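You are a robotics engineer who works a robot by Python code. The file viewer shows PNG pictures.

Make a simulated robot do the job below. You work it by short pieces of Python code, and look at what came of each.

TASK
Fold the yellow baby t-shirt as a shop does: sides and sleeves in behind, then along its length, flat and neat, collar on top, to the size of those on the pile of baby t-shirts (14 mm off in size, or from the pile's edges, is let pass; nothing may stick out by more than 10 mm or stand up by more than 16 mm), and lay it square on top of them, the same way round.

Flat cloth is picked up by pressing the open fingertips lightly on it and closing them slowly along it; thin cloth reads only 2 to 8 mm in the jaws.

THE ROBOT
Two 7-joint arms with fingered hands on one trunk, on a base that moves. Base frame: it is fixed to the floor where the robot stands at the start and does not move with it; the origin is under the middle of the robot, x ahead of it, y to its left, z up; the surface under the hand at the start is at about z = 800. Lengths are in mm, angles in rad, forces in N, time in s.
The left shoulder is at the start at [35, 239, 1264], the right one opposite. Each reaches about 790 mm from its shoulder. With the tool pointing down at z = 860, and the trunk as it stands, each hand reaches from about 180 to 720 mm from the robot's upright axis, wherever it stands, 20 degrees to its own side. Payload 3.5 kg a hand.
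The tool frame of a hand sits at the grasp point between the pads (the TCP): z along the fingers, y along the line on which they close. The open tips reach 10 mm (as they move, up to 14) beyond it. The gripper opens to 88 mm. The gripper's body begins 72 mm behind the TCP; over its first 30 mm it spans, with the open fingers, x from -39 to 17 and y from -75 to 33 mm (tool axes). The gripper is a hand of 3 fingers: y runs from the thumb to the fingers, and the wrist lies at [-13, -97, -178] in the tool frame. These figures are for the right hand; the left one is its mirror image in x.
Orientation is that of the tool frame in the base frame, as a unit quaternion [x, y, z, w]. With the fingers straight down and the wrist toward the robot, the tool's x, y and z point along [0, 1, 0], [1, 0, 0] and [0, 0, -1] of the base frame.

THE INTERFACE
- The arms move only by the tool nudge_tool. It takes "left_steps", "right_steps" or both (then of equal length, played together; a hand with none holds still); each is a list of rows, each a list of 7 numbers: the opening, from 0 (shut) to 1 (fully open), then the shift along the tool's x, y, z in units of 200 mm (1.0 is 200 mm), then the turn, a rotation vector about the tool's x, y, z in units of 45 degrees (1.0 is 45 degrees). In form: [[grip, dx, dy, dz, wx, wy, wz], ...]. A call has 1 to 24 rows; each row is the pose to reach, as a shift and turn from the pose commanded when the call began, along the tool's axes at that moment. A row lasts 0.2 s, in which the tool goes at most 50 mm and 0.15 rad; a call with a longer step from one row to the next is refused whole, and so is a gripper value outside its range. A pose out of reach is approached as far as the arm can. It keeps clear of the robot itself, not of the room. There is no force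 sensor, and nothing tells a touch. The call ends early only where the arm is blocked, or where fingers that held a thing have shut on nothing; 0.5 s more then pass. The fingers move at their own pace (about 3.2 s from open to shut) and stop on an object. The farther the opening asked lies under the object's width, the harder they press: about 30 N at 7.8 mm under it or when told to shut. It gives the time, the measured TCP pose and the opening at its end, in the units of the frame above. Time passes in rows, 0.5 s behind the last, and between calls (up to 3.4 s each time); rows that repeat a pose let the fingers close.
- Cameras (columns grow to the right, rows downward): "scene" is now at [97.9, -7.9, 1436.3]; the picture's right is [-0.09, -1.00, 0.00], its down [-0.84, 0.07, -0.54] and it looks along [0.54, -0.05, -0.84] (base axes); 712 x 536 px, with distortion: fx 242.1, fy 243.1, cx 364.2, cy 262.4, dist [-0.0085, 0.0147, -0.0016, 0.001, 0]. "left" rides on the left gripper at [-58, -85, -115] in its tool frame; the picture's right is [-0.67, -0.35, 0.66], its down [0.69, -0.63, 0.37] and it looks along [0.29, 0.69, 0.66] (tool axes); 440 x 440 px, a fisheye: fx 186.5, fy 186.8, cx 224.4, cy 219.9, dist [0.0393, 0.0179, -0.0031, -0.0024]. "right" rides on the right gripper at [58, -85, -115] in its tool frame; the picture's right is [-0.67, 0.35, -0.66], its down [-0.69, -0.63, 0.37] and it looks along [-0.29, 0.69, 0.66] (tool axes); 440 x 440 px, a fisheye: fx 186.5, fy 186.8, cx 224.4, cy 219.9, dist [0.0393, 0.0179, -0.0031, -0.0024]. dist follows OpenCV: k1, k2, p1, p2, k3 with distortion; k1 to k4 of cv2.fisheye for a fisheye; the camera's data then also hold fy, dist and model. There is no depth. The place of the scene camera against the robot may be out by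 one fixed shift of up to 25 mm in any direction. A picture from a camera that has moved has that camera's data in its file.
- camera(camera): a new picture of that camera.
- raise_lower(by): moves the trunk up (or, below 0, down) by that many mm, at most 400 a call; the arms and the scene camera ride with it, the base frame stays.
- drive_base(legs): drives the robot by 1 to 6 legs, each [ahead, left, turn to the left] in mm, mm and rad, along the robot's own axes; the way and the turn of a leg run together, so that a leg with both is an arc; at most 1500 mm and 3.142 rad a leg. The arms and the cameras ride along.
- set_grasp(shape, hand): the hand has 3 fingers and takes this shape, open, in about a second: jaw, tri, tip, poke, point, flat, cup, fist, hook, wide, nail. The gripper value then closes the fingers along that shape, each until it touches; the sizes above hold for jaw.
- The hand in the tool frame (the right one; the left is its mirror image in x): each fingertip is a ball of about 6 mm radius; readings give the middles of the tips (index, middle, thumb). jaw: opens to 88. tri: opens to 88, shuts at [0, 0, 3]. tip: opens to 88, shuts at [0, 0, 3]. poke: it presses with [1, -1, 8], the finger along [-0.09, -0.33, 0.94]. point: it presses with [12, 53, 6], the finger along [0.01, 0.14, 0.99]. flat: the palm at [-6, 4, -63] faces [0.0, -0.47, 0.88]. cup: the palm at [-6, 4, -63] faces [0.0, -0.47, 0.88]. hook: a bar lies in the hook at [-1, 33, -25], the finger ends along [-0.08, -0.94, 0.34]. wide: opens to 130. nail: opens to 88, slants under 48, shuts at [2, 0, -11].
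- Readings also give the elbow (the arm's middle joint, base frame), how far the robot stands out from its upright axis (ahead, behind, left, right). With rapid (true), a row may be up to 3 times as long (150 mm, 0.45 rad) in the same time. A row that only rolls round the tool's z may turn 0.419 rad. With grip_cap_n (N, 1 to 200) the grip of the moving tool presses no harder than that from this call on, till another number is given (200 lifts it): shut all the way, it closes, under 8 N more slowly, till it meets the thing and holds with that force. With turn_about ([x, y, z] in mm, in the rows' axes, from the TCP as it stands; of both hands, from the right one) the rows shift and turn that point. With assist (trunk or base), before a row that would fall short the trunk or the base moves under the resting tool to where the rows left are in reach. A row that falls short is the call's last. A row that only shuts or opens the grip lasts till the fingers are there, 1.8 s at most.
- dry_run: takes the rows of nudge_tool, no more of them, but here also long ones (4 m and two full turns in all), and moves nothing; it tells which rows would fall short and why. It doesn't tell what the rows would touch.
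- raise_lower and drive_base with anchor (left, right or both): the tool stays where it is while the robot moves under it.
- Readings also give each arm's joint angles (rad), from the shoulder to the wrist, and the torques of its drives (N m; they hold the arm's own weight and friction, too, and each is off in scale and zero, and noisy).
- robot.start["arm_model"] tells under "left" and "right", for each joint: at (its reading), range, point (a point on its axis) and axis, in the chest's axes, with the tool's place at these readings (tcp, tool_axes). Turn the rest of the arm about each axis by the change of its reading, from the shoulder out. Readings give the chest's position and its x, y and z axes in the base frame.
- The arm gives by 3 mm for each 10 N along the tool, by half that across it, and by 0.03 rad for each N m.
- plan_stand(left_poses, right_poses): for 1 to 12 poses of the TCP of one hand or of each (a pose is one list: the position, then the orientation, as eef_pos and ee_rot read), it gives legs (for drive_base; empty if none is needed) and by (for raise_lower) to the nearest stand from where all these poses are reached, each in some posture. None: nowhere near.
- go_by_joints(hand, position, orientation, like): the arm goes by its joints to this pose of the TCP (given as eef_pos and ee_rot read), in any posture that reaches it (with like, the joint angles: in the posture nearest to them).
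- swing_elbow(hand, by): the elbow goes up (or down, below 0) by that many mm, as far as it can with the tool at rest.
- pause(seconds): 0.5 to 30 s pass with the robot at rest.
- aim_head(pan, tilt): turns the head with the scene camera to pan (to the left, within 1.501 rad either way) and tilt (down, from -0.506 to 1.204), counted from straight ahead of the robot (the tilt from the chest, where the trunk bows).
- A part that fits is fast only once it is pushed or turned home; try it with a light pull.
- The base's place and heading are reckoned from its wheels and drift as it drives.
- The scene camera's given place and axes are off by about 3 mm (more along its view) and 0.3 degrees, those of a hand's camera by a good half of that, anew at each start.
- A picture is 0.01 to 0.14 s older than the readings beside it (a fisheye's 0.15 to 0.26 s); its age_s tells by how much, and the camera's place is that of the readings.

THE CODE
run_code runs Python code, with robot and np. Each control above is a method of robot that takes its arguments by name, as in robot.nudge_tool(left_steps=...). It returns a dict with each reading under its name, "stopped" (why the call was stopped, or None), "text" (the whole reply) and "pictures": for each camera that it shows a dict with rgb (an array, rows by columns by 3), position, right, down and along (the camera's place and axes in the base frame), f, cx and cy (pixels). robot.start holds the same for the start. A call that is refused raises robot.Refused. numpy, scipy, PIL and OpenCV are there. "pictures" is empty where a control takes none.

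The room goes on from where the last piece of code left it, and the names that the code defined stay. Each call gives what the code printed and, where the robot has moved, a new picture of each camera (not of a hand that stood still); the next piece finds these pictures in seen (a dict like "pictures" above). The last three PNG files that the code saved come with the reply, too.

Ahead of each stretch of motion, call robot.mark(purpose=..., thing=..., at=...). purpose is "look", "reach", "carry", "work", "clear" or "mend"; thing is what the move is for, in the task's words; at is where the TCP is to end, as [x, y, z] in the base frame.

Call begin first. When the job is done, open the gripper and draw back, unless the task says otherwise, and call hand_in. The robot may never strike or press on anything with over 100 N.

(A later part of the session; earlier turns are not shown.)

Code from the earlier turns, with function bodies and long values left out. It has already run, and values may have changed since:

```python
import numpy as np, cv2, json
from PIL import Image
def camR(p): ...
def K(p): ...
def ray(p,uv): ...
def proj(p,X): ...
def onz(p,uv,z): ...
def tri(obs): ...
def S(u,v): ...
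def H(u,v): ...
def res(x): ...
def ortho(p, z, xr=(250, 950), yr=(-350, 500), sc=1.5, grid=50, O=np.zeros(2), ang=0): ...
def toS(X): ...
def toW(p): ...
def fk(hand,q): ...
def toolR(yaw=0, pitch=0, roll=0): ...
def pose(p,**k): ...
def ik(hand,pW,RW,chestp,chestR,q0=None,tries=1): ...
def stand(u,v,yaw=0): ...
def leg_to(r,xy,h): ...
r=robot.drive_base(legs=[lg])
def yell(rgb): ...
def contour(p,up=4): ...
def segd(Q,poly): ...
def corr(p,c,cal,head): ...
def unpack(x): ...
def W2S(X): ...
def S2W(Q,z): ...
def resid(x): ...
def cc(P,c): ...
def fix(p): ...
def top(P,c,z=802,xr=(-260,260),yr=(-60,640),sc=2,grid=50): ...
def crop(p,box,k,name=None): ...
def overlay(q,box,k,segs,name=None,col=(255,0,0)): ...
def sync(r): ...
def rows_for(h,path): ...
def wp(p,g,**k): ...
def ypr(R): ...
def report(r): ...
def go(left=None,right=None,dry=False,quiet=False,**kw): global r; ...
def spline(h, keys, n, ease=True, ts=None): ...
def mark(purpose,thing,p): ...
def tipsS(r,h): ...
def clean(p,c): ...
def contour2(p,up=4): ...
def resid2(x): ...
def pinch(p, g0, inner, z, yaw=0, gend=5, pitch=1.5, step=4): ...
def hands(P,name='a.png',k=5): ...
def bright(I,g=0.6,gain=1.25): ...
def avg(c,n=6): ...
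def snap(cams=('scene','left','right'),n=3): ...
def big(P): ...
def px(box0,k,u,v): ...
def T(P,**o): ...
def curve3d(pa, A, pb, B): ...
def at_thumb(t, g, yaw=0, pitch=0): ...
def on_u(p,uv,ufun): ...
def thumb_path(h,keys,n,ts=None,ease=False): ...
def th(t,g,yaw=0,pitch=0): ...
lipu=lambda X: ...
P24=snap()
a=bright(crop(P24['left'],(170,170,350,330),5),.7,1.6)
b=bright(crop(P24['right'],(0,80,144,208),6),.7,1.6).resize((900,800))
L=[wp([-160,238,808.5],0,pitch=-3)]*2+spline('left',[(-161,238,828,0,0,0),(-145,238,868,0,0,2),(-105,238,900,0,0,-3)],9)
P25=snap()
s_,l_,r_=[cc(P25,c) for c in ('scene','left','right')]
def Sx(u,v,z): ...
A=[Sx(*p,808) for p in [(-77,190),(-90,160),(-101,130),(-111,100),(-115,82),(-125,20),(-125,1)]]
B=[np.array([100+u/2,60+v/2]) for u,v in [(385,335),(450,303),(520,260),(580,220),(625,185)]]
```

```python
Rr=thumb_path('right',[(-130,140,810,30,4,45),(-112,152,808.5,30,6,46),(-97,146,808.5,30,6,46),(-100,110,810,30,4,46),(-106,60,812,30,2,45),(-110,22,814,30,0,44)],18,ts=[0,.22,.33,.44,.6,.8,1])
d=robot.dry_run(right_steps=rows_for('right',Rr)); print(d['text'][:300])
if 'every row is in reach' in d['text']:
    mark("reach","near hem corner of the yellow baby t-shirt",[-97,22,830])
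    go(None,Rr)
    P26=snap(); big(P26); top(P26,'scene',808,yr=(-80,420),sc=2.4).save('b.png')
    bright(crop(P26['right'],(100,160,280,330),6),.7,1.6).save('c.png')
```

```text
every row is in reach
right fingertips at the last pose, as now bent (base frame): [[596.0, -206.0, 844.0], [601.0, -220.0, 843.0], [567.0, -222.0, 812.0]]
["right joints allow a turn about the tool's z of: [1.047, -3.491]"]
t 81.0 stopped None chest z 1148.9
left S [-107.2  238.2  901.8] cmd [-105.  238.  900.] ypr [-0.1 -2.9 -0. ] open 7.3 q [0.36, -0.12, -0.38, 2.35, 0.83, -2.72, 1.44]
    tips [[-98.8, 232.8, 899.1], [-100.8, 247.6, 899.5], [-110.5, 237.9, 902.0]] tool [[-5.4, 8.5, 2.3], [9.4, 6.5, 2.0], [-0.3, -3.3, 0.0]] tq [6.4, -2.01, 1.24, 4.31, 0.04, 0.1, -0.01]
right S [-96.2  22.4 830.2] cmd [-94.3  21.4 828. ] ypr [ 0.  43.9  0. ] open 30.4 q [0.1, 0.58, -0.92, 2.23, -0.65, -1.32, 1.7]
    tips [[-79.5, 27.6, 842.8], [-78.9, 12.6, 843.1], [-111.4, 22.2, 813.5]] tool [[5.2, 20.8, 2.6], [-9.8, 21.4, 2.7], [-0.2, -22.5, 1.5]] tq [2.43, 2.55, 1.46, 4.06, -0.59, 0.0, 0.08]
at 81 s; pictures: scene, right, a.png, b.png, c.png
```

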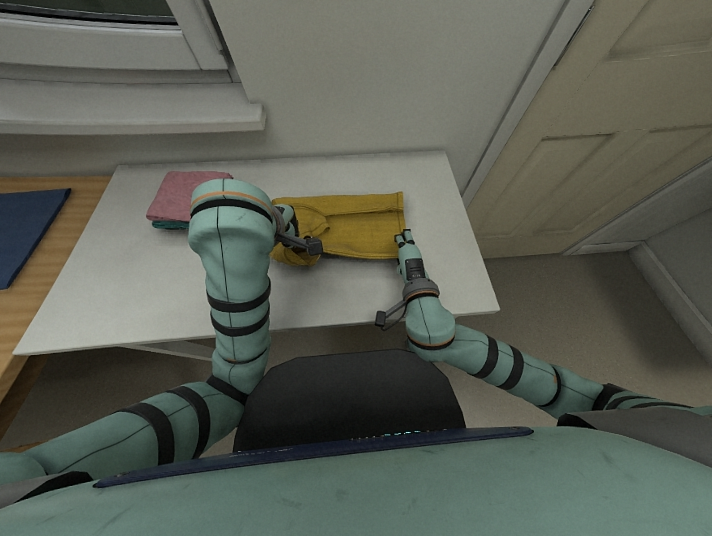

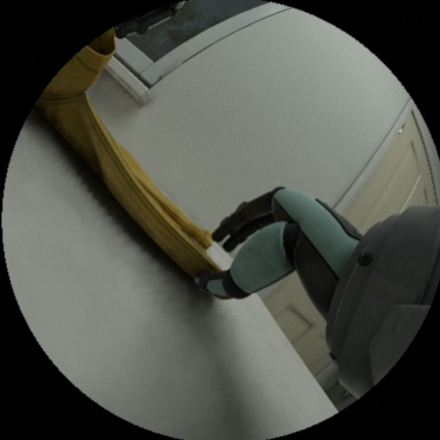

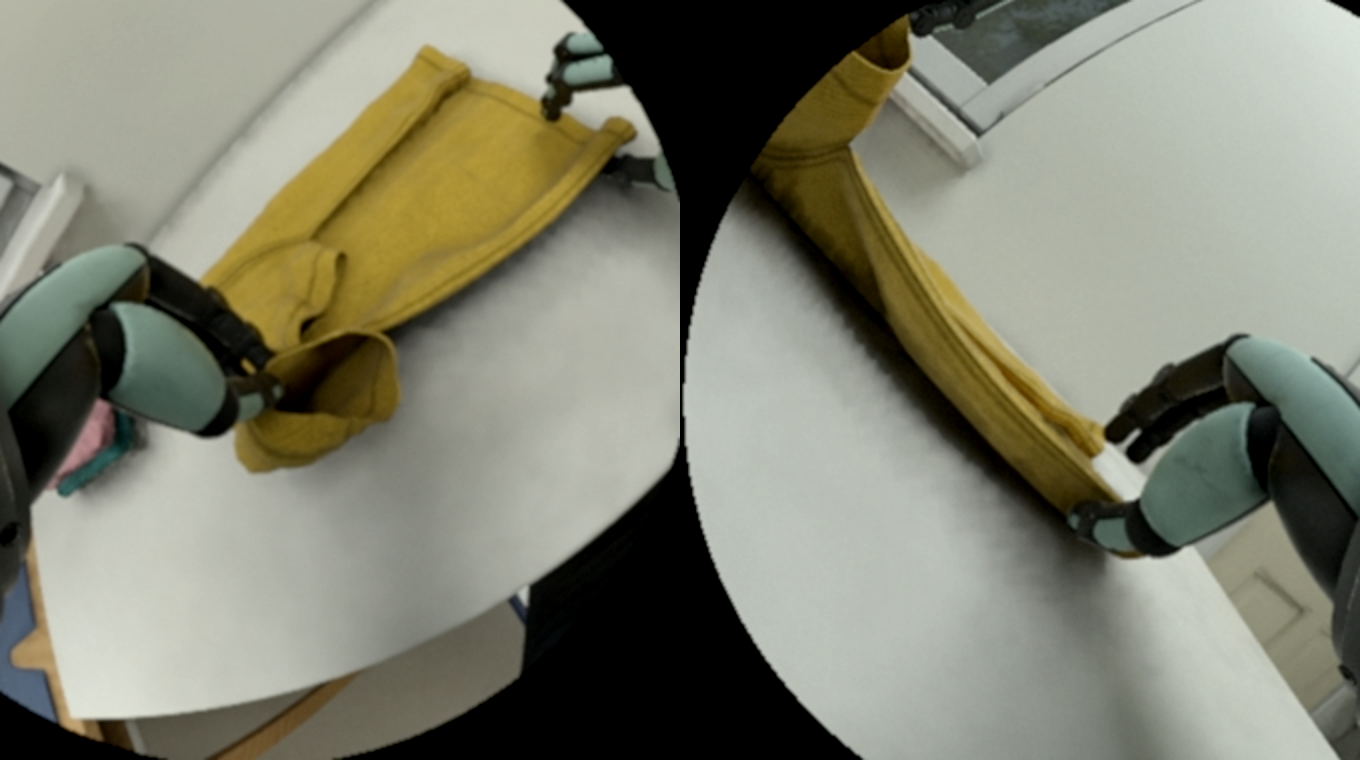

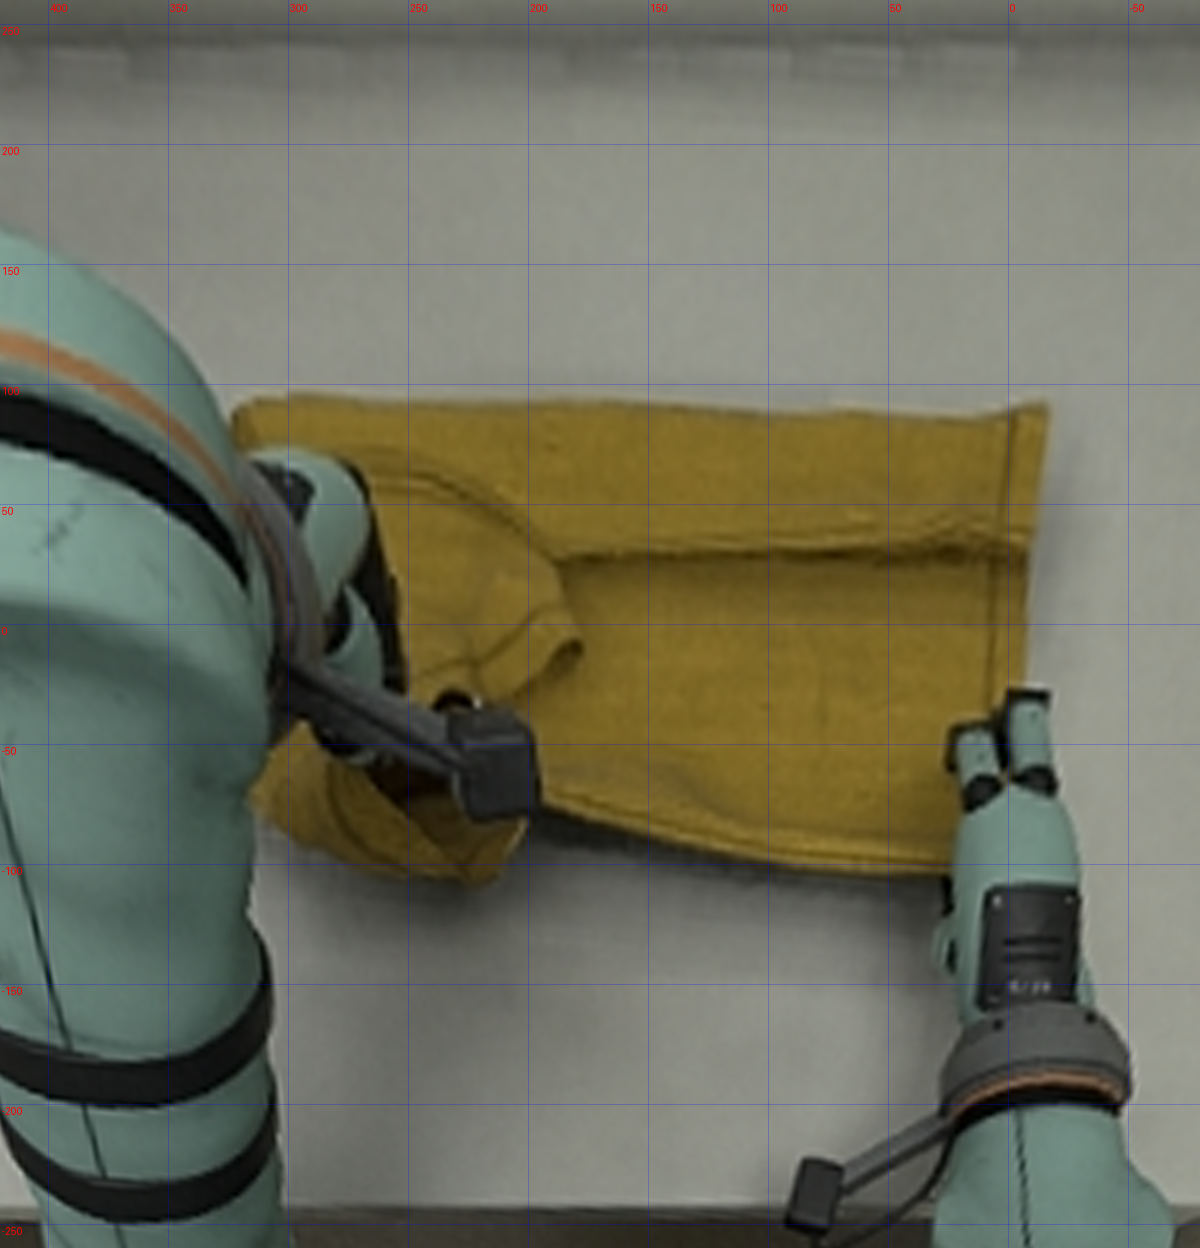

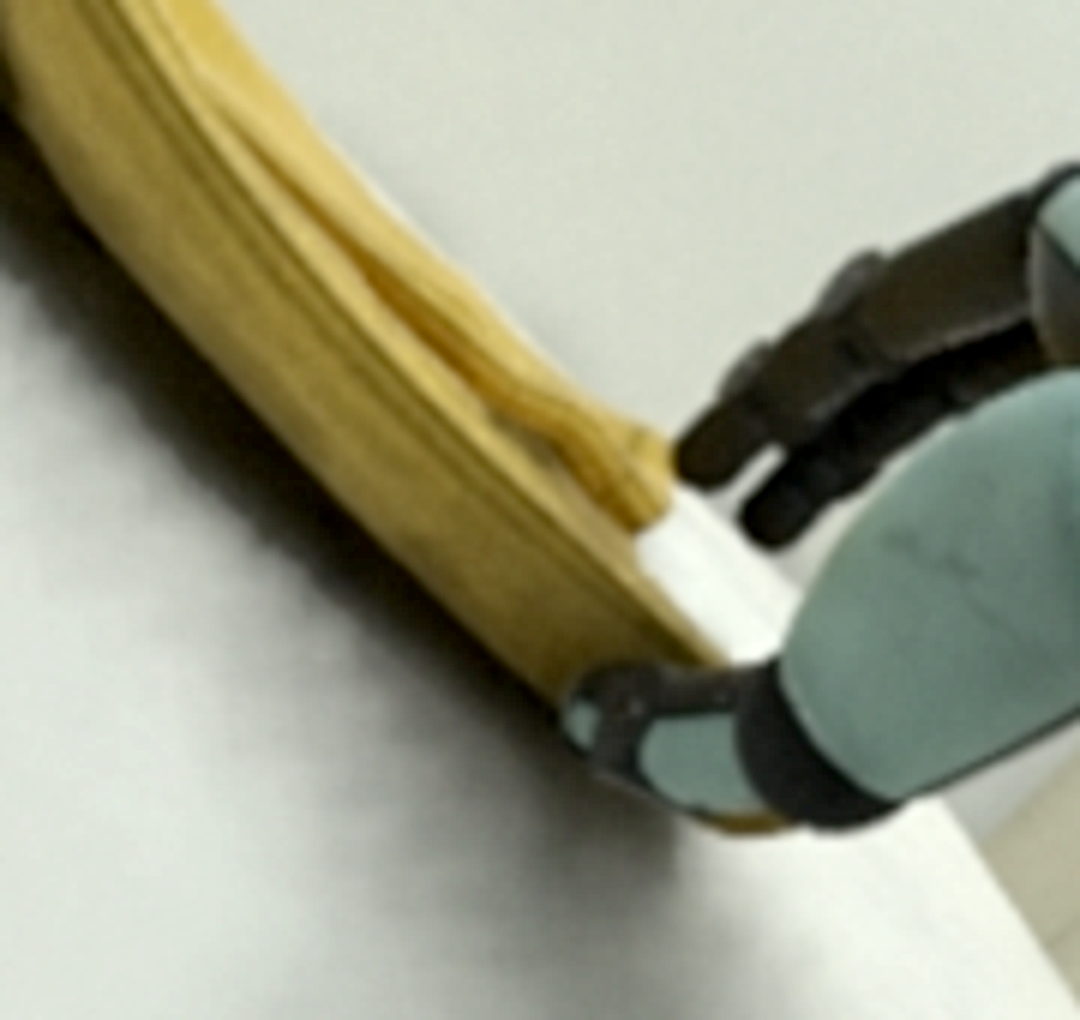

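```python
Rr=[th((-109,21,814),25,pitch=38),th((-108,21,814.5),20,pitch=32),th((-107,21,815),15,pitch=26),th((-106,21,815.5),11,pitch=21)]+[th((-105,21,816),0,pitch=19)]*3
go(None,Rr,grip_cap_n=12)
P27=snap(); 
a=bright(crop(P27['right'],(140,180,280,330),6),.7,1.6); b=bright(crop(P27['left'],(345,80,440,180),9),.7,1.6)
Image.fromarray(np.hstack([a,b])).save('c.png')
L=spline('left',[(-60,238,908,0,0,-14),(-5,237,892,0,0,-28),(32,236,862,0,0,-40),(44,236,843,0,0,-45)],14,ts=[0,.28,.58,.84,1])
Rr=spline('right',[(-84,21,842,0,0,0),(-60,21,846,0,0,-20),(-44,21,838,0,0,-38),(-38,21,830,0,0,-45)],14,ts=[0,.28,.58,.84,1],ease=False)
d=robot.dry_run(left_steps=rows_for('left',L),right_steps=rows_for('right',Rr)); print(d['text'][:900])
```

```text
["right joints allow a turn about the tool's z of: [0.873, -6.283]"]
t 82.9 stopped None chest z 1148.9
left S [-107.   238.4  901.8] cmd [-105.  238.  900.] ypr [-0.1 -2.9 -0. ] open 7.3 q [0.36, -0.12, -0.38, 2.35, 0.83, -2.72, 1.44]
    tips [[-98.6, 232.9, 899.1], [-100.6, 247.7, 899.5], [-110.3, 238.1, 902.0]] tool [[-5.4, 8.5, 2.3], [9.4, 6.5, 2.0], [-0.3, -3.3, 0.0]] tq [6.11, -1.92, 1.09, 4.31, 0.0, 0.1, -0.02]
right S [-99.6  21.2 819.8] cmd [-98.   20.4 817.8] ypr [ 0.2 19.1 -0.3] open 0.0 q [0.15, 0.46, -0.71, 2.33, 0.09, -1.63, 1.36]
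    tips [[-95.9, 25.8, 817.3], [-97.9, 12.1, 816.3], [-107.0, 21.5, 814.5]] tool [[4.6, 2.7, 3.5], [-9.1, 0.4, 3.9], [0.3, -8.8, 2.6]] tq [4.15, 1.63, 1.2, 4.23, -0.37, 0.09, 0.02]
left hand would fall short: row 1, 2, 3, 4, 5, 6, 7, 8, 9, 10, 11, 12, 13, 14 (row 1: the arm would meet the robot's body; short by 4.0 mm and 0.017 rad; another posture of the arm reaches the last pose; with assist the robot looks for a place from which the rows are in reach)
left fingertips at the last pose, as now bent (base frame): [[639.0, 30.0, 838.0], [633.0, 42.0, 839.0], [631.0, 32.0, 847.0]]
right fingertips at the last pose, as now bent (base frame): [[631.0, -192.0, 827.0], [634.0, -208.0, 829.0], [626.0, -200.0, 836.0]]
at 83 s; pictures: scene, right, c.png
```

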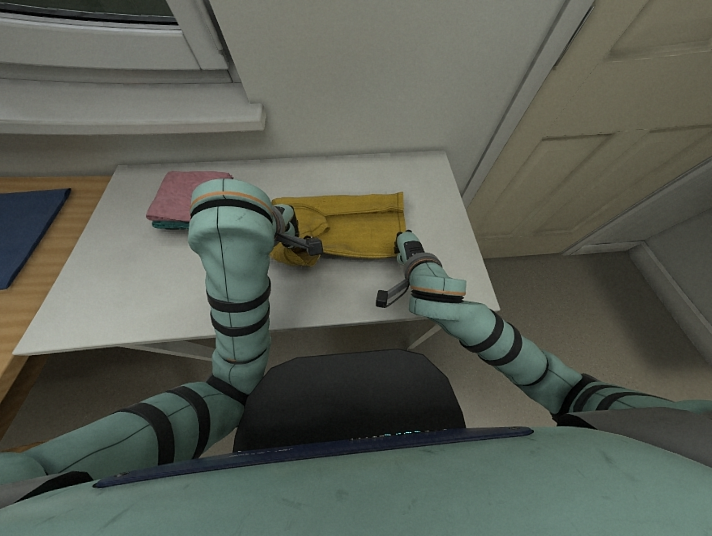

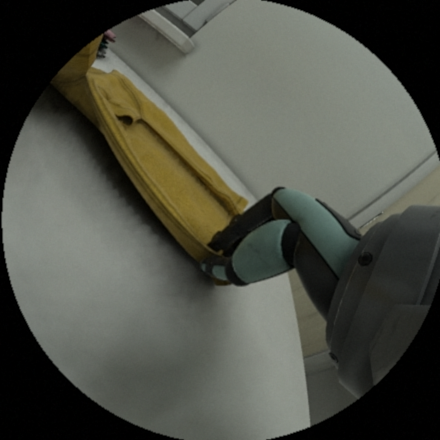

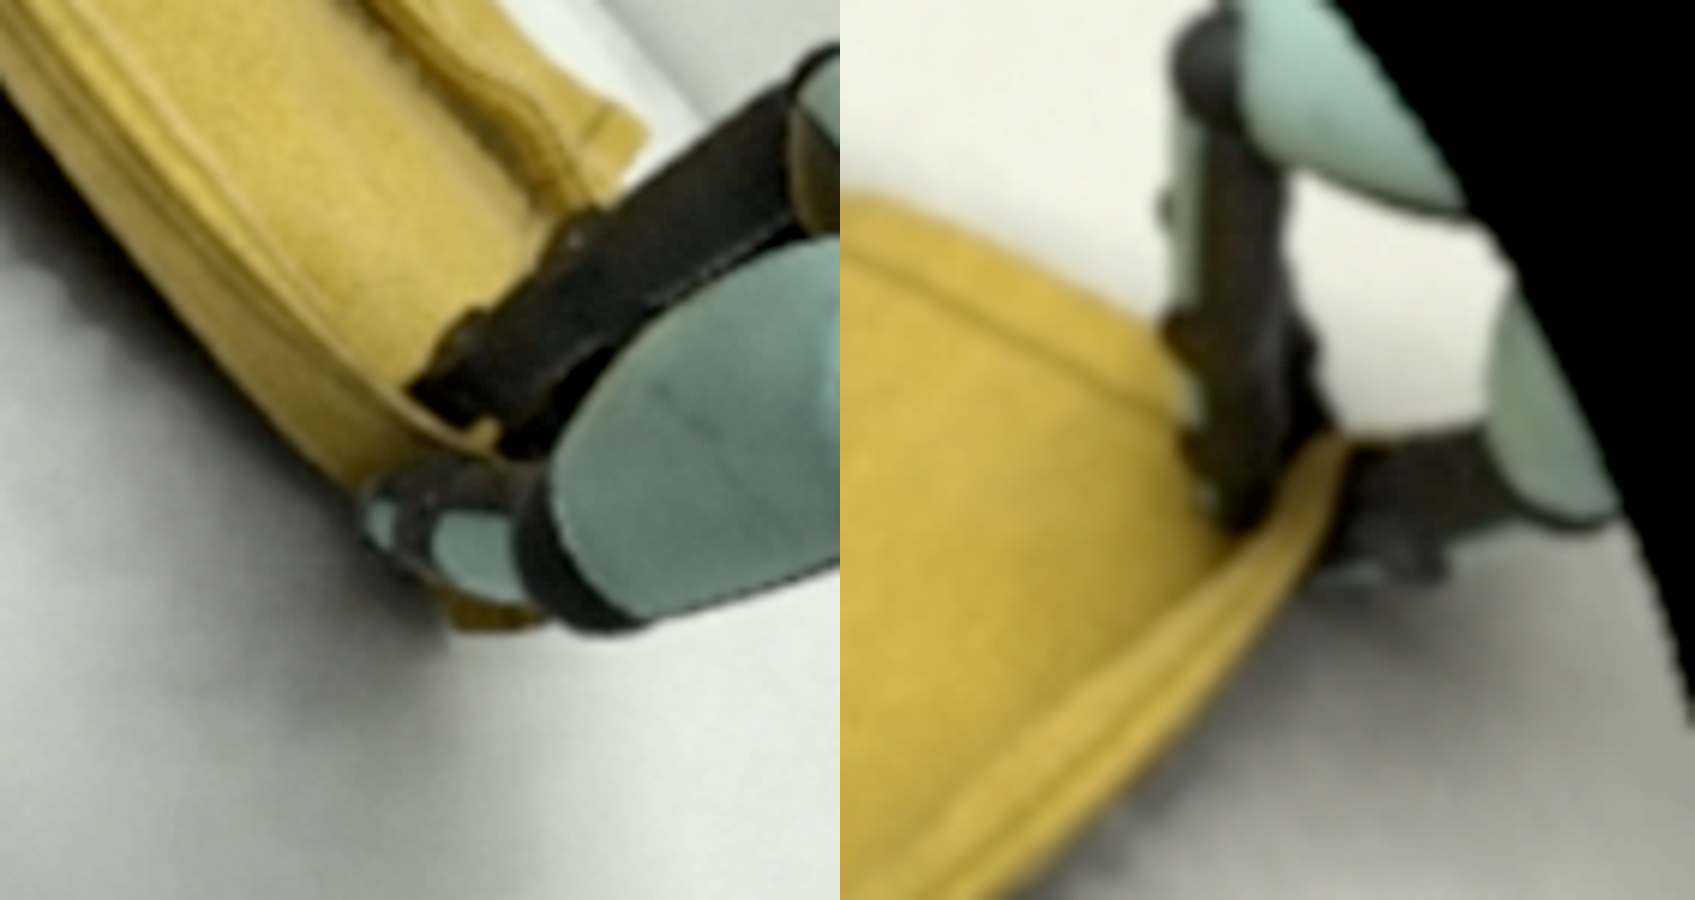

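```python
print(toS(r['left_elbow']),toS(r['right_elbow']))
mark("work","fold the near side and sleeve of the yellow baby t-shirt in",[50,236,832])
r=robot.swing_elbow(hand='left',by=70); report(r); print(toS(r['left_elbow']))
d=robot.dry_run(left_steps=rows_for('left',L),right_steps=rows_for('right',Rr)); print(d['text'][:900])
```

```text
[-353.   332.3  859. ] [-414.9 -208.2  866. ]
t 83.6 stopped None chest z 1148.9
left S [-107.1  238.4  901.8] cmd [-105.  238.  900.] ypr [-0.1 -2.9 -0. ] open 7.3 q [0.36, -0.12, -0.38, 2.35, 0.83, -2.72, 1.44]
    tips [[-98.7, 233.0, 899.1], [-100.7, 247.8, 899.5], [-110.4, 238.1, 902.0]] tool [[-5.4, 8.5, 2.3], [9.4, 6.5, 2.0], [-0.3, -3.3, 0.0]] tq [6.23, -2.12, 1.33, 4.33, 0.06, 0.1, -0.03]
right S [-99.6  21.2 819.9] cmd [-98.   20.4 817.8] ypr [ 0.2 19.1 -0.3] open 0.0 q [0.15, 0.46, -0.71, 2.33, 0.09, -1.63, 1.36]
    tips [[-95.3, 24.6, 817.6], [-99.4, 11.4, 815.8], [-106.5, 21.4, 813.4]] tool [[3.4, 3.3, 3.6], [-9.8, -1.2, 4.0], [0.2, -8.7, 3.9]] tq [3.7, 1.03, 1.24, 4.1, -0.39, 0.02, -0.02]
[-353.   332.3  859. ]
left hand would fall short: row 1, 2, 3, 4, 5, 6, 7, 8, 9, 10, 11, 12, 13, 14 (row 1: the arm would meet the robot's body; short by 4.0 mm and 0.017 rad; another posture of the arm reaches the last pose; with assist the robot looks for a place from which the rows are in reach)
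left fingertips at the last pose, as now bent (base frame): [[639.0, 30.0, 838.0], [633.0, 42.0, 839.0], [631.0, 32.0, 847.0]]
right fingertips at the last pose, as now bent (base frame): [[632.0, -193.0, 828.0], [634.0, -208.0, 830.0], [626.0, -200.0, 835.0]]
at 84 s; pictures: scene
```

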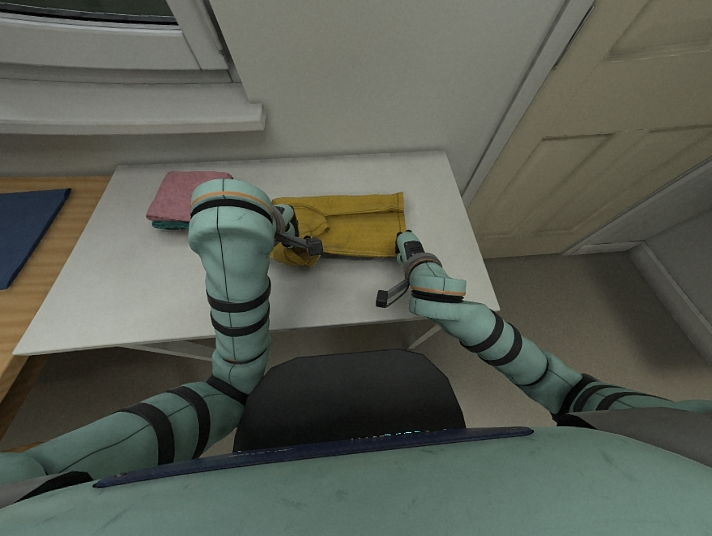

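```python
print(r['text'][:200]); print([l for l in r['text'].split('\n') if not l.startswith(('left_','right_'))])
def dr_(L=None,Rr=None):
    a={}
    if L is not None: a['left_steps']=rows_for('left',L)
    if Rr is not None: a['right_steps']=rows_for('right',Rr)
    t=robot.dry_run(**a)['text']; return ' | '.join(l for l in t.split('\n') if 'fingertips at' not in l)
for nm,keys,ease in [('flat first',[(-60,238,906,0,0,-3),(-5,237,890,0,0,-15),(32,236,862,0,0,-34),(44,236,843,0,0,-45)],False),
                ('pitch up',[(-60,238,906,0,0,4),(-5,237,890,0,0,-10),(32,236,862,0,0,-32),(44,236,843,0,0,-45)],False),
                ('yaw-',[(-60,238,906,0,-10,-8),(-5,237,890,0,-10,-22),(32,236,862,0,-5,-36),(44,236,843,0,0,-45)],False),
                ('yaw+',[(-60,238,906,0,10,-8),(-5,237,890,0,10,-22),(32,236,862,0,5,-36),(44,236,843,0,0,-45)],False),
                ('orig',[(-60,238,908,0,0,-14),(-5,237,892,0,0,-28),(32,236,862,0,0,-40),(44,236,843,0,0,-45)],False)]:
    print(nm,dr_(spline('left',keys,14,ts=[0,.28,.58,.84,1],ease=ease)))
```

```text
time_s: 83.6
left_eef_pos: [493.2, -19.0, 901.8]
left_ee_rot: [0.568, 0.823, -0.021, -0.014]
left_opening: 7.3
left_shape: jaw
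left_fingertips: [[-5.4, 8.5, 2.3], [9.4, 6.5, 2.0], [-0.3, -3.3, 0.0]]
l
['time_s: 83.6', 'left hand out of reach, approached as far as the arm can: row 1', 'trunk travel left (down, up): [-226.0, 229.0]', 'robot x, y, heading: [165.5, -243.8, 0.366]', 'stands out: [430.0, 230.0, 300.0, 430.0]', 'chest position: [176.4, -237.5, 1148.9]', 'chest axes: [[0.9263, 0.3497, -0.1405], [-0.3531, 0.9356, 0.0005], [0.1317, 0.0492, 0.9901]]', 'head pan, tilt: [-0.087, 0.962]']
flat first every row is in reach
pitch up every row is in reach
yaw- every row is in reach
yaw+ left hand would fall short: row 3, 4, 5, 6, 7, 8, 9, 10, 11, 12, 13, 14 (row 3: the arm would meet the robot's body; short by 6.0 mm and 0.017 rad; another posture of the arm reaches the last pose; with assist the robot looks for a place from which the rows are in reach)
orig left hand would fall short: row 1, 2, 3, 4, 5, 6, 7, 8, 9, 10, 11, 12, 13, 14 (row 1: the arm would meet the robot's body; short by 10.0 mm and 0.035 rad; another posture of the arm reaches the last pose; with assist the robot looks for a place from which the rows are in reach)
at 84 s; pictures: scene
```

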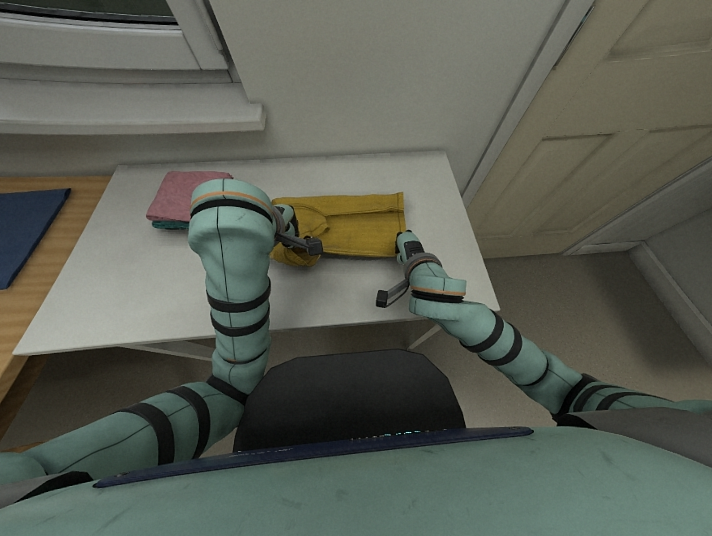

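```python
L=spline('left',[(-60,238,906,0,0,-2),(-8,237,890,0,0,-14),(27,236,864,0,0,-32),(38,236,846,0,0,-44)],15,ts=[0,.26,.54,.8,1],ease=False)
Rr=spline('right',[(-86,21,838,0,0,0),(-63,21,843,0,0,-19),(-46,21,837,0,0,-36),(-39,21,830,0,0,-45)],15,ts=[0,.26,.54,.8,1],ease=False)
t=dr_(L,Rr); print(t)
if t.startswith('every row'):
    go(L,Rr); print(toS(r['left_elbow']),toS(r['right_elbow']))
    P28=snap(); big(P28); top(P28,'scene',808,yr=(-80,420),sc=2.4).save('b.png')
```

```text
every row is in reach
["left joints allow a turn about the tool's z of: [1.222, -0.873]", "right joints allow a turn about the tool's z of: [1.396, -1.745]"]
t 87.3 stopped None chest z 1148.5
left S [ 36.  236.1 847.4] cmd [ 38. 236. 846.] ypr [ -0.1 -43.9  -0.2] open 7.3 q [1.1, 0.22, -0.39, 1.04, 1.62, -2.49, 1.55]
    tips [[39.4, 230.4, 840.7], [39.5, 245.5, 842.6], [33.6, 235.8, 849.7]] tool [[-5.7, 7.1, 2.5], [9.4, 5.8, 1.0], [-0.3, -3.3, 0.0]] tq [13.91, 3.54, 4.08, 5.33, 0.11, 0.11, -0.09]
right S [-40.3  22.  832.4] cmd [-39.  21. 830.] ypr [ -0.  -44.7  -0.2] open 0.0 q [0.88, 0.43, -0.54, 1.51, 1.96, -2.64, 1.88]
    tips [[-40.5, 25.4, 827.5], [-43.6, 13.4, 830.8], [-49.2, 22.2, 835.7]] tool [[3.4, 3.3, 3.6], [-8.6, -1.2, 3.5], [0.2, -8.7, 3.9]] tq [12.93, 2.31, 2.93, 2.94, -0.04, -0.02, -0.07]
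[-163.4  383.   997. ] [-204.4 -164.4  959. ]
at 87 s; pictures: scene, right, left, a.png, b.png
```

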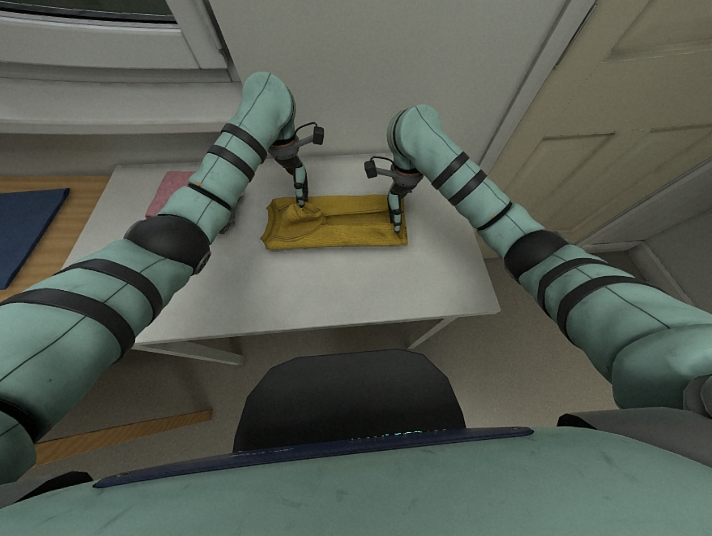

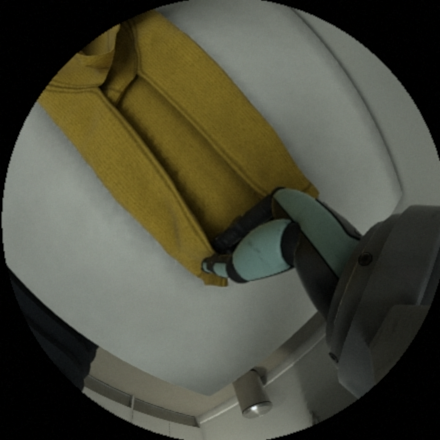

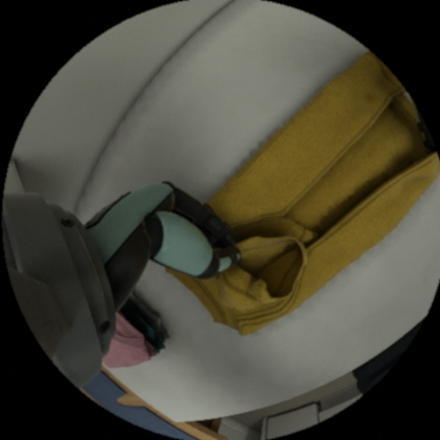

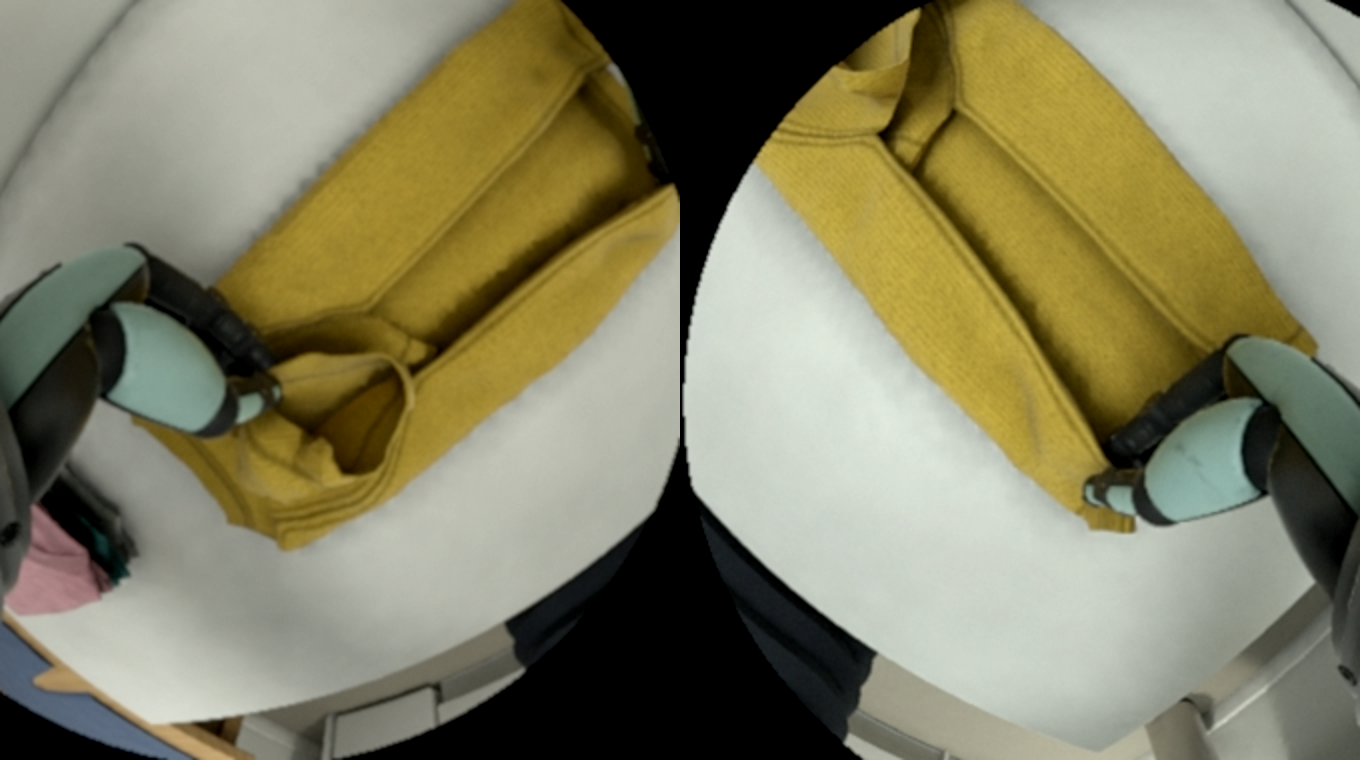

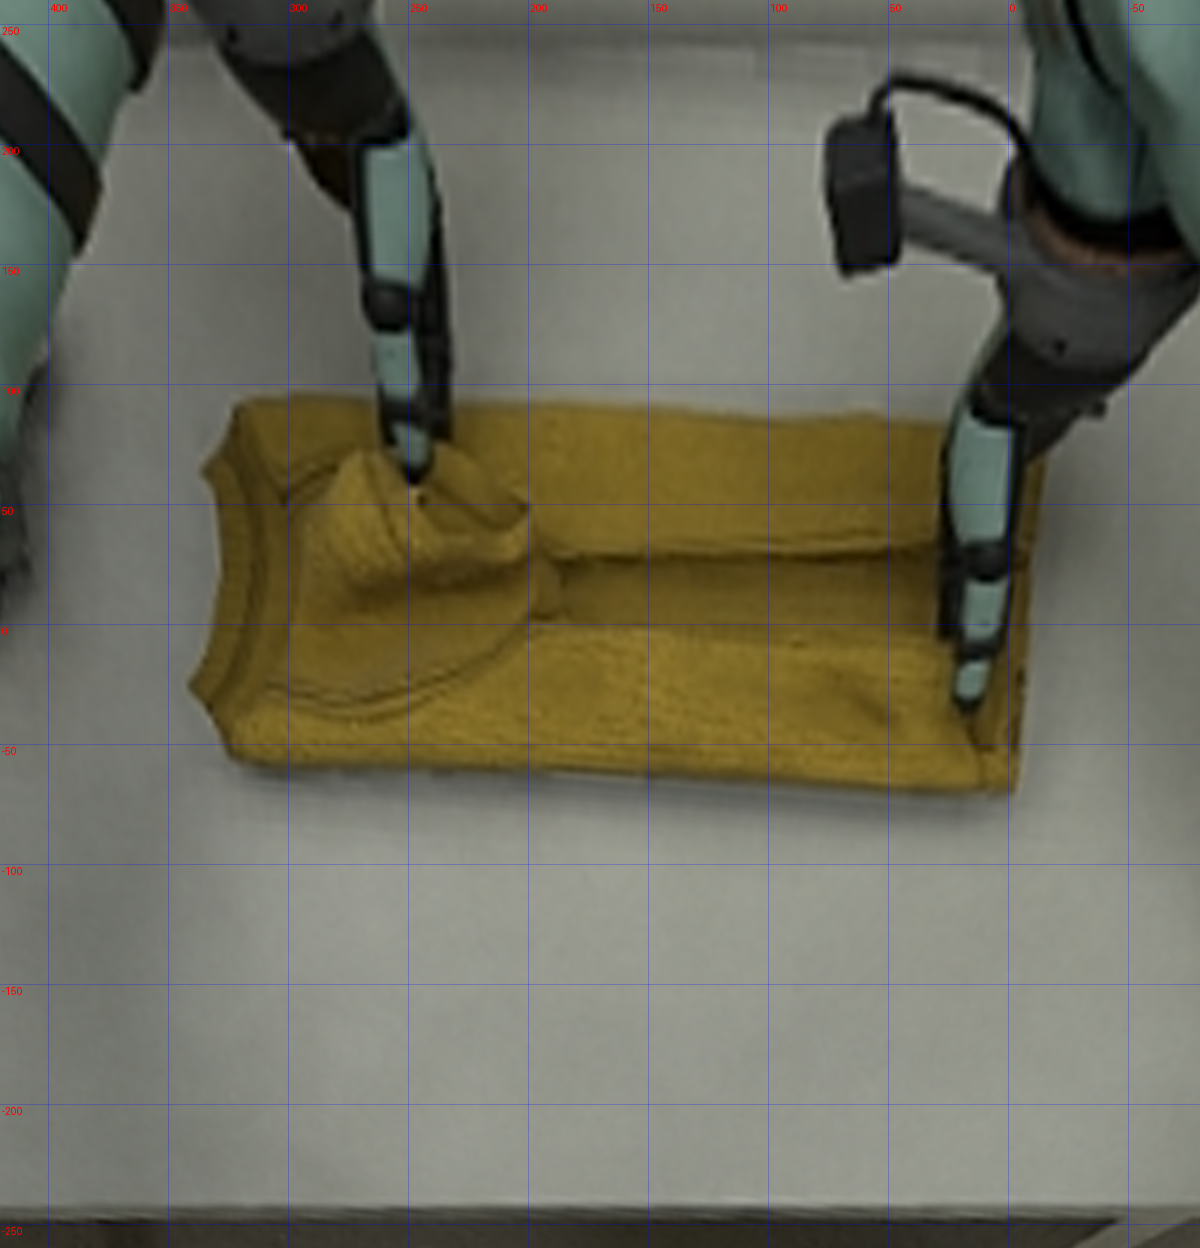

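```python
mark("clear","near side of the yellow baby t-shirt",[80,240,900])
L=[wp([43,236,840],0,pitch=-45),wp([47,236,835],0,pitch=-45)]+[wp([48,236,834],16,pitch=-45)]*3+[wp(p,16,pitch=k) for p,k in [((55,236,837),-44),((64,236,843),-41),((73,236,853),-36),((79,238,867),-30),((80,242,882),-23),((76,250,895),-16),((68,262,905),-9)]]
Rr=[wp([-37,21,826],0,pitch=-45),wp([-35,21,823],0,pitch=-45)]+[wp([-35,21,823],16,pitch=-45)]*3+[wp(p,16,pitch=k) for p,k in [((-28,21,826),-44),((-19,21,831),-41),((-9,20,841),-36),((-2,19,855),-30),((0,16,870),-23),((-2,10,885),-16),((-8,4,897),-9)]]
t=dr_(L,Rr); print(t)
if t.startswith('every row'):
    go(L,Rr)
    P29=snap(); big(P29); top(P29,'scene',812,yr=(-80,420),sc=2.4).save('b.png')
```

```text
every row is in reach
["left joints allow a turn about the tool's z of: [2.094, -0.698]", "right joints allow a turn about the tool's z of: [0.349, -2.443]"]
t 90.2 stopped None chest z 1149.3
left S [ 65.6 262.7 906.9] cmd [ 68. 262. 905.] ypr [-0.1 -8.7 -0.1] open 15.5 q [0.94, 0.43, -0.47, 1.67, 1.22, -2.16, 1.48]
    tips [[79.4, 257.2, 901.8], [78.9, 271.7, 902.4], [49.9, 262.9, 906.8]] tool [[-5.4, 14.4, 3.0], [9.1, 13.8, 2.4], [0.2, -15.5, 2.5]] tq [12.68, 3.41, 5.41, 4.08, 0.0, 0.02, -0.07]
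right S [-10.    5.4 899.7] cmd [ -8.   4. 897.] ypr [ 0.2 -8.6 -0.1] open 17.2 q [0.76, 0.54, -0.47, 2.02, 1.36, -2.34, 1.69]
    tips [[3.1, 10.6, 894.7], [3.5, -3.7, 894.9], [-25.3, 5.8, 900.2]] tool [[5.1, 13.7, 3.0], [-9.2, 14.1, 2.7], [0.4, -15.2, 1.8]] tq [11.59, 2.82, 2.82, 2.32, -0.17, -0.05, -0.04]
at 90 s; pictures: scene, right, left, a.png, b.png
```

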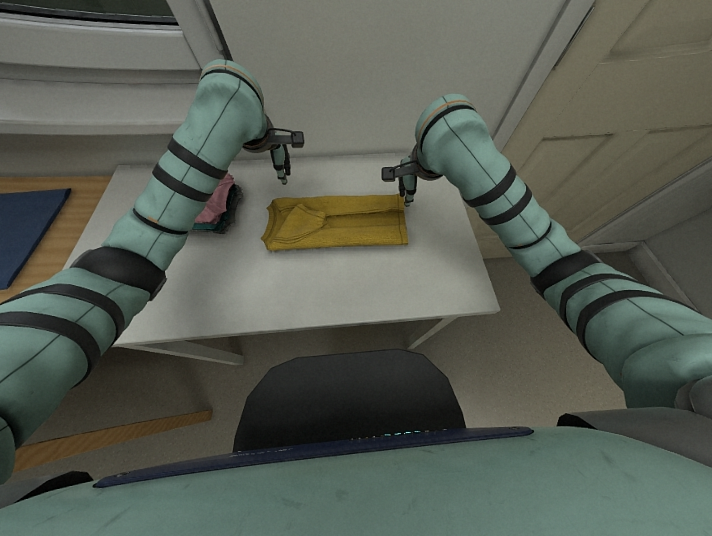

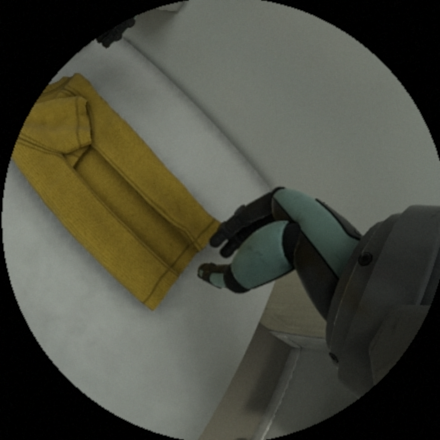

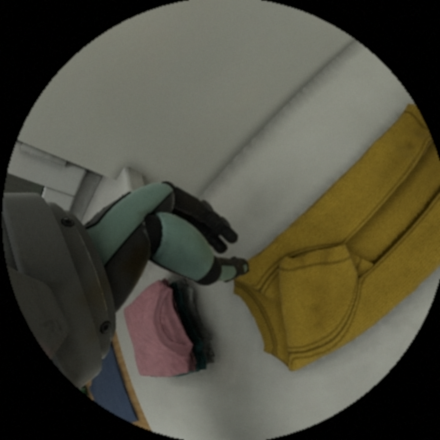

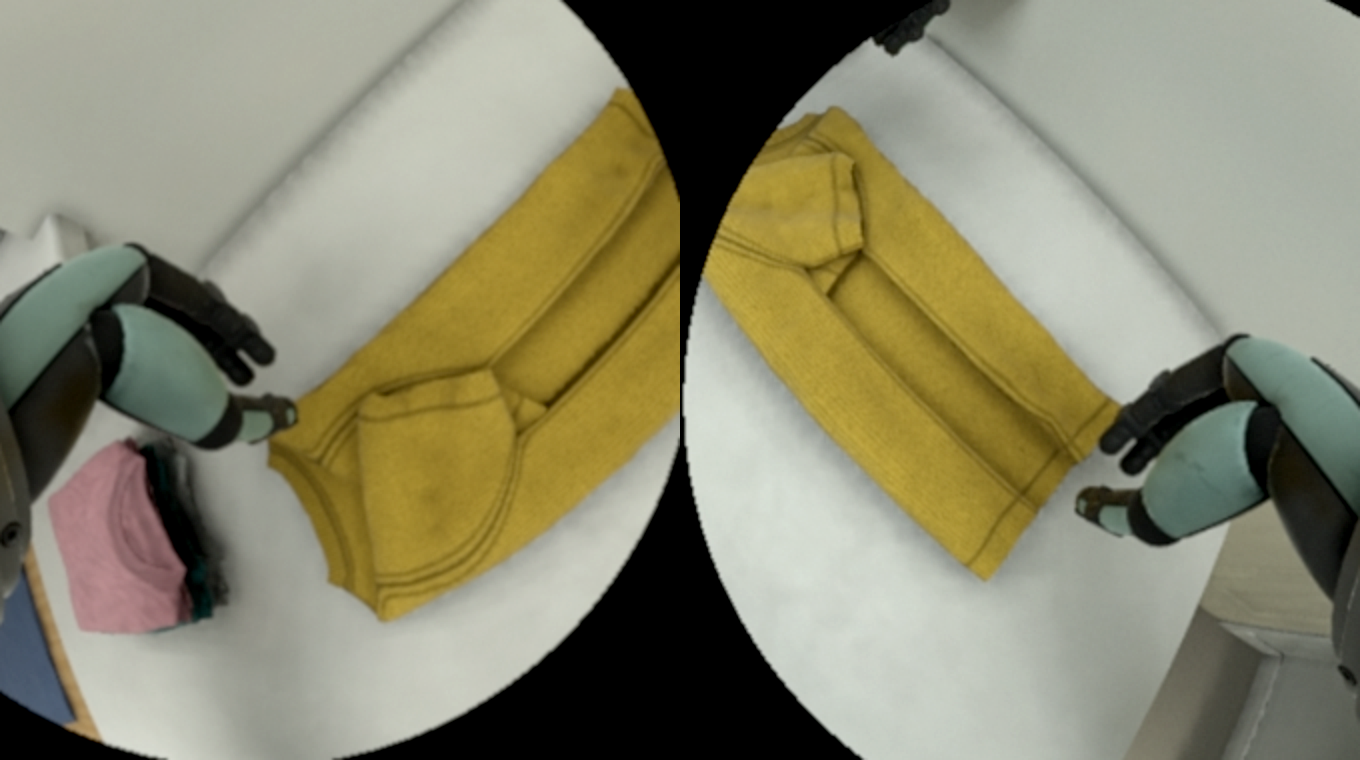

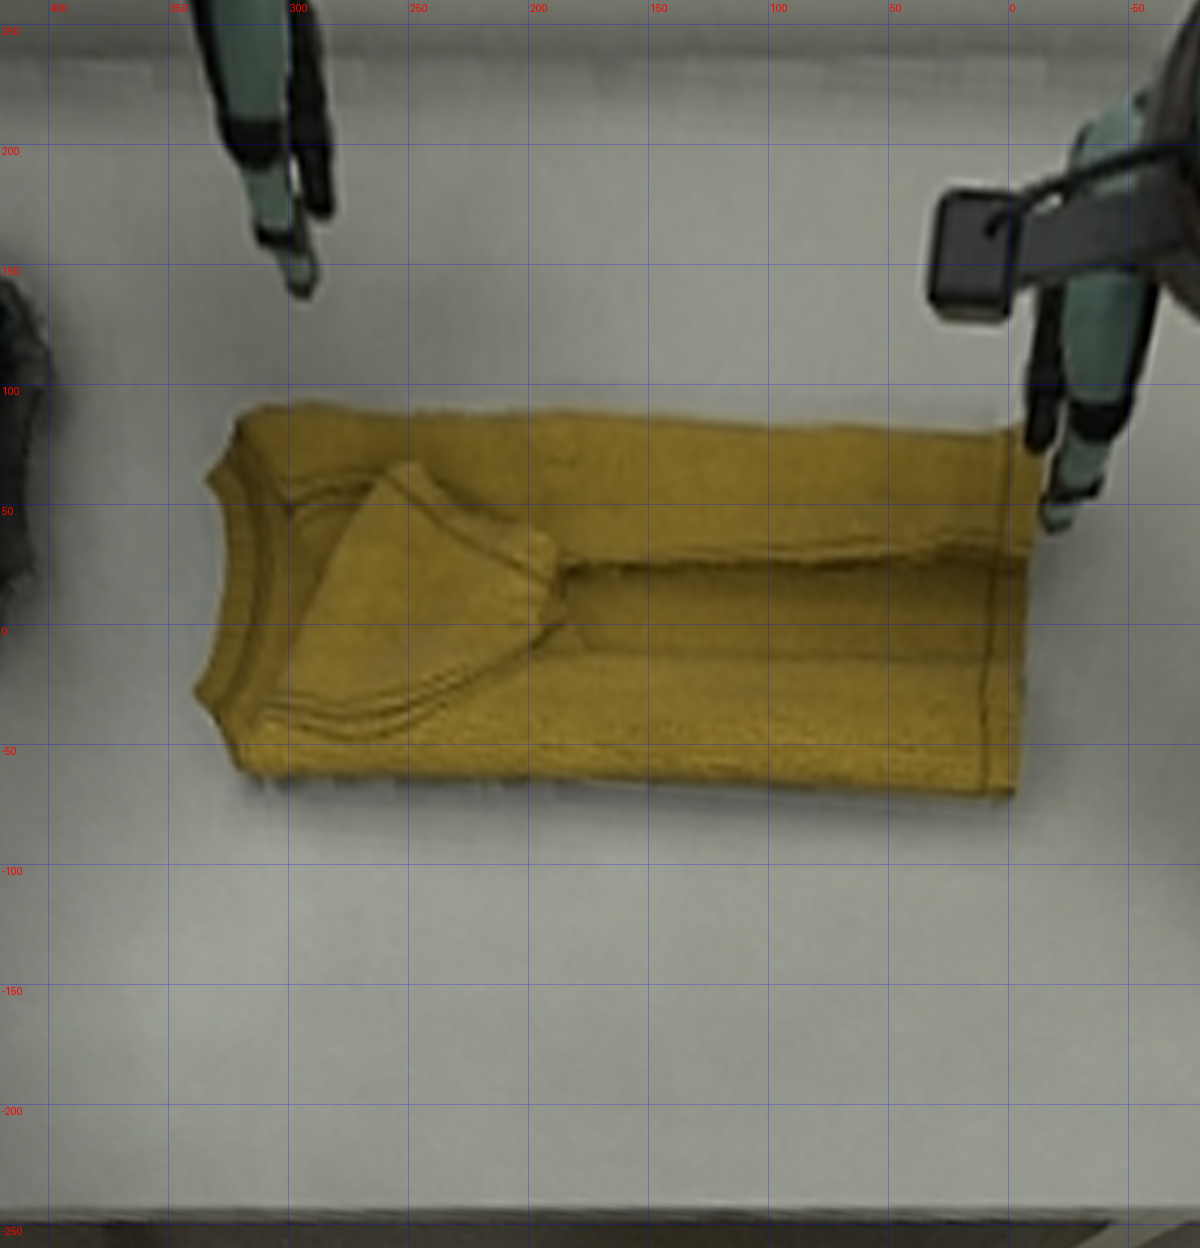

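```python
P29=snap(n=6)
ims=[np.array(top(P29,c,812,xr=(-100,120),yr=(-40,360),sc=2.2,grid=20)) for c in ('scene','right','left')]
bright(Image.fromarray(np.vstack(ims)),.9,1.5).save('a.png')
def chest_now(): return np.array(r['chest position']),np.array(r['chest axes']).T
cp,cR=chest_now()
def ikpath(hand,keys,cp,cR,q=None):
    q=r[hand+'_joint angles'] if q is None else q
    for k in keys:
        q,e=ik(hand,toW(k[:3]),toolR(yaw=k[3],pitch=k[4],roll=k[5]),cp,cR,q); P=fk(hand,q)[2]
        print(hand,k,'err %.1f'%e,q.round(2).tolist(),'elbow',toS(cR@P[3]+cp).round(),'w',toS(cR@P[5]+cp).round())
ikpath('left',[(60,100,870,-50,0,10),(60,-3,810,-90,0,20),(62,40,900,-90,-10,20),(65,160,950,-90,0,20),(68,260,910,-90,22,20),(70,305,840,-90,30,20)],cp,cR)
ikpath('right',[(-40,5,870,50,0,-10),(-50,5,810,90,5,-20),(-48,40,900,90,10,-20),(-45,160,950,90,0,-20),(-42,260,910,90,-25,-20),(-40,305,840,90,-40,-20)],cp,cR)
```

```text
left (60, 100, 870, -50, 0, 10) err 0.0 [1.04, 0.25, -0.74, 1.46, 1.01, -1.5, 0.55] elbow [-175.  392.  980.] w [ -16.  162. 1047.]
left (60, -3, 810, -90, 0, 20) err 0.0 [1.14, -0.0, -0.78, 0.93, 1.19, -1.07, -0.55] elbow [-179.  309.  992.] w [ 11.  94. 981.]
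left (62, 40, 900, -90, -10, 20) err 0.0 [1.28, 0.14, -0.79, 1.17, 1.35, -1.48, -0.24] elbow [-149.  337. 1034.] w [  13.  106. 1086.]
left (65, 160, 950, -90, 0, 20) err 0.0 [1.1, 0.48, -0.6, 1.56, 1.59, -1.54, -0.3] elbow [-163.  456. 1017.] w [  16.  257. 1121.]
left (68, 260, 910, -90, 22, 20) err 0.0 [0.72, 0.53, -0.22, 1.53, 1.86, -1.42, -0.8] elbow [-238.  506.  945.] w [  19.  414. 1033.]
left (70, 305, 840, -90, 30, 20) err 0.0 [0.62, 0.46, -0.08, 1.29, 2.03, -1.47, -1.15] elbow [-264.  497.  919.] w [ 21. 475. 940.]
right (-40, 5, 870, 50, 0, -10) err 0.0 [0.53, 0.63, -0.4, 2.13, 1.23, -1.71, 0.46] elbow [-296. -245.  925.] w [-116.  -57. 1047.]
right (-50, 5, 810, 90, 5, -20) err 0.0 [0.35, 0.56, -0.28, 1.94, 1.53, -1.49, -0.68] elbow [-343. -237.  897.] w [ -99. -106.  972.]
right (-48, 40, 900, 90, 10, -20) err 0.0 [0.51, 0.61, -0.29, 2.07, 1.64, -1.55, -0.41] elbow [-299. -243.  922.] w [ -97.  -85. 1052.]
right (-45, 160, 950, 90, 0, -20) err 0.0 [0.91, 0.4, -0.57, 1.99, 1.49, -1.8, 0.08] elbow [-198. -153.  963.] w [ -94.   63. 1121.]
right (-42, 260, 910, 90, -25, -20) err 0.0 [1.23, 0.04, -0.86, 1.47, 1.4, -2.05, 0.26] elbow [-165.  -17. 1015.] w [ -91.  245. 1106.]
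right (-40, 305, 840, 90, -40, -20) err 0.0 [1.37, -0.26, -1.0, 0.86, 1.25, -1.88, 0.08] elbow [-196.   75. 1040.] w [ -89.  341. 1034.]
at 90 s; pictures: a.png
```

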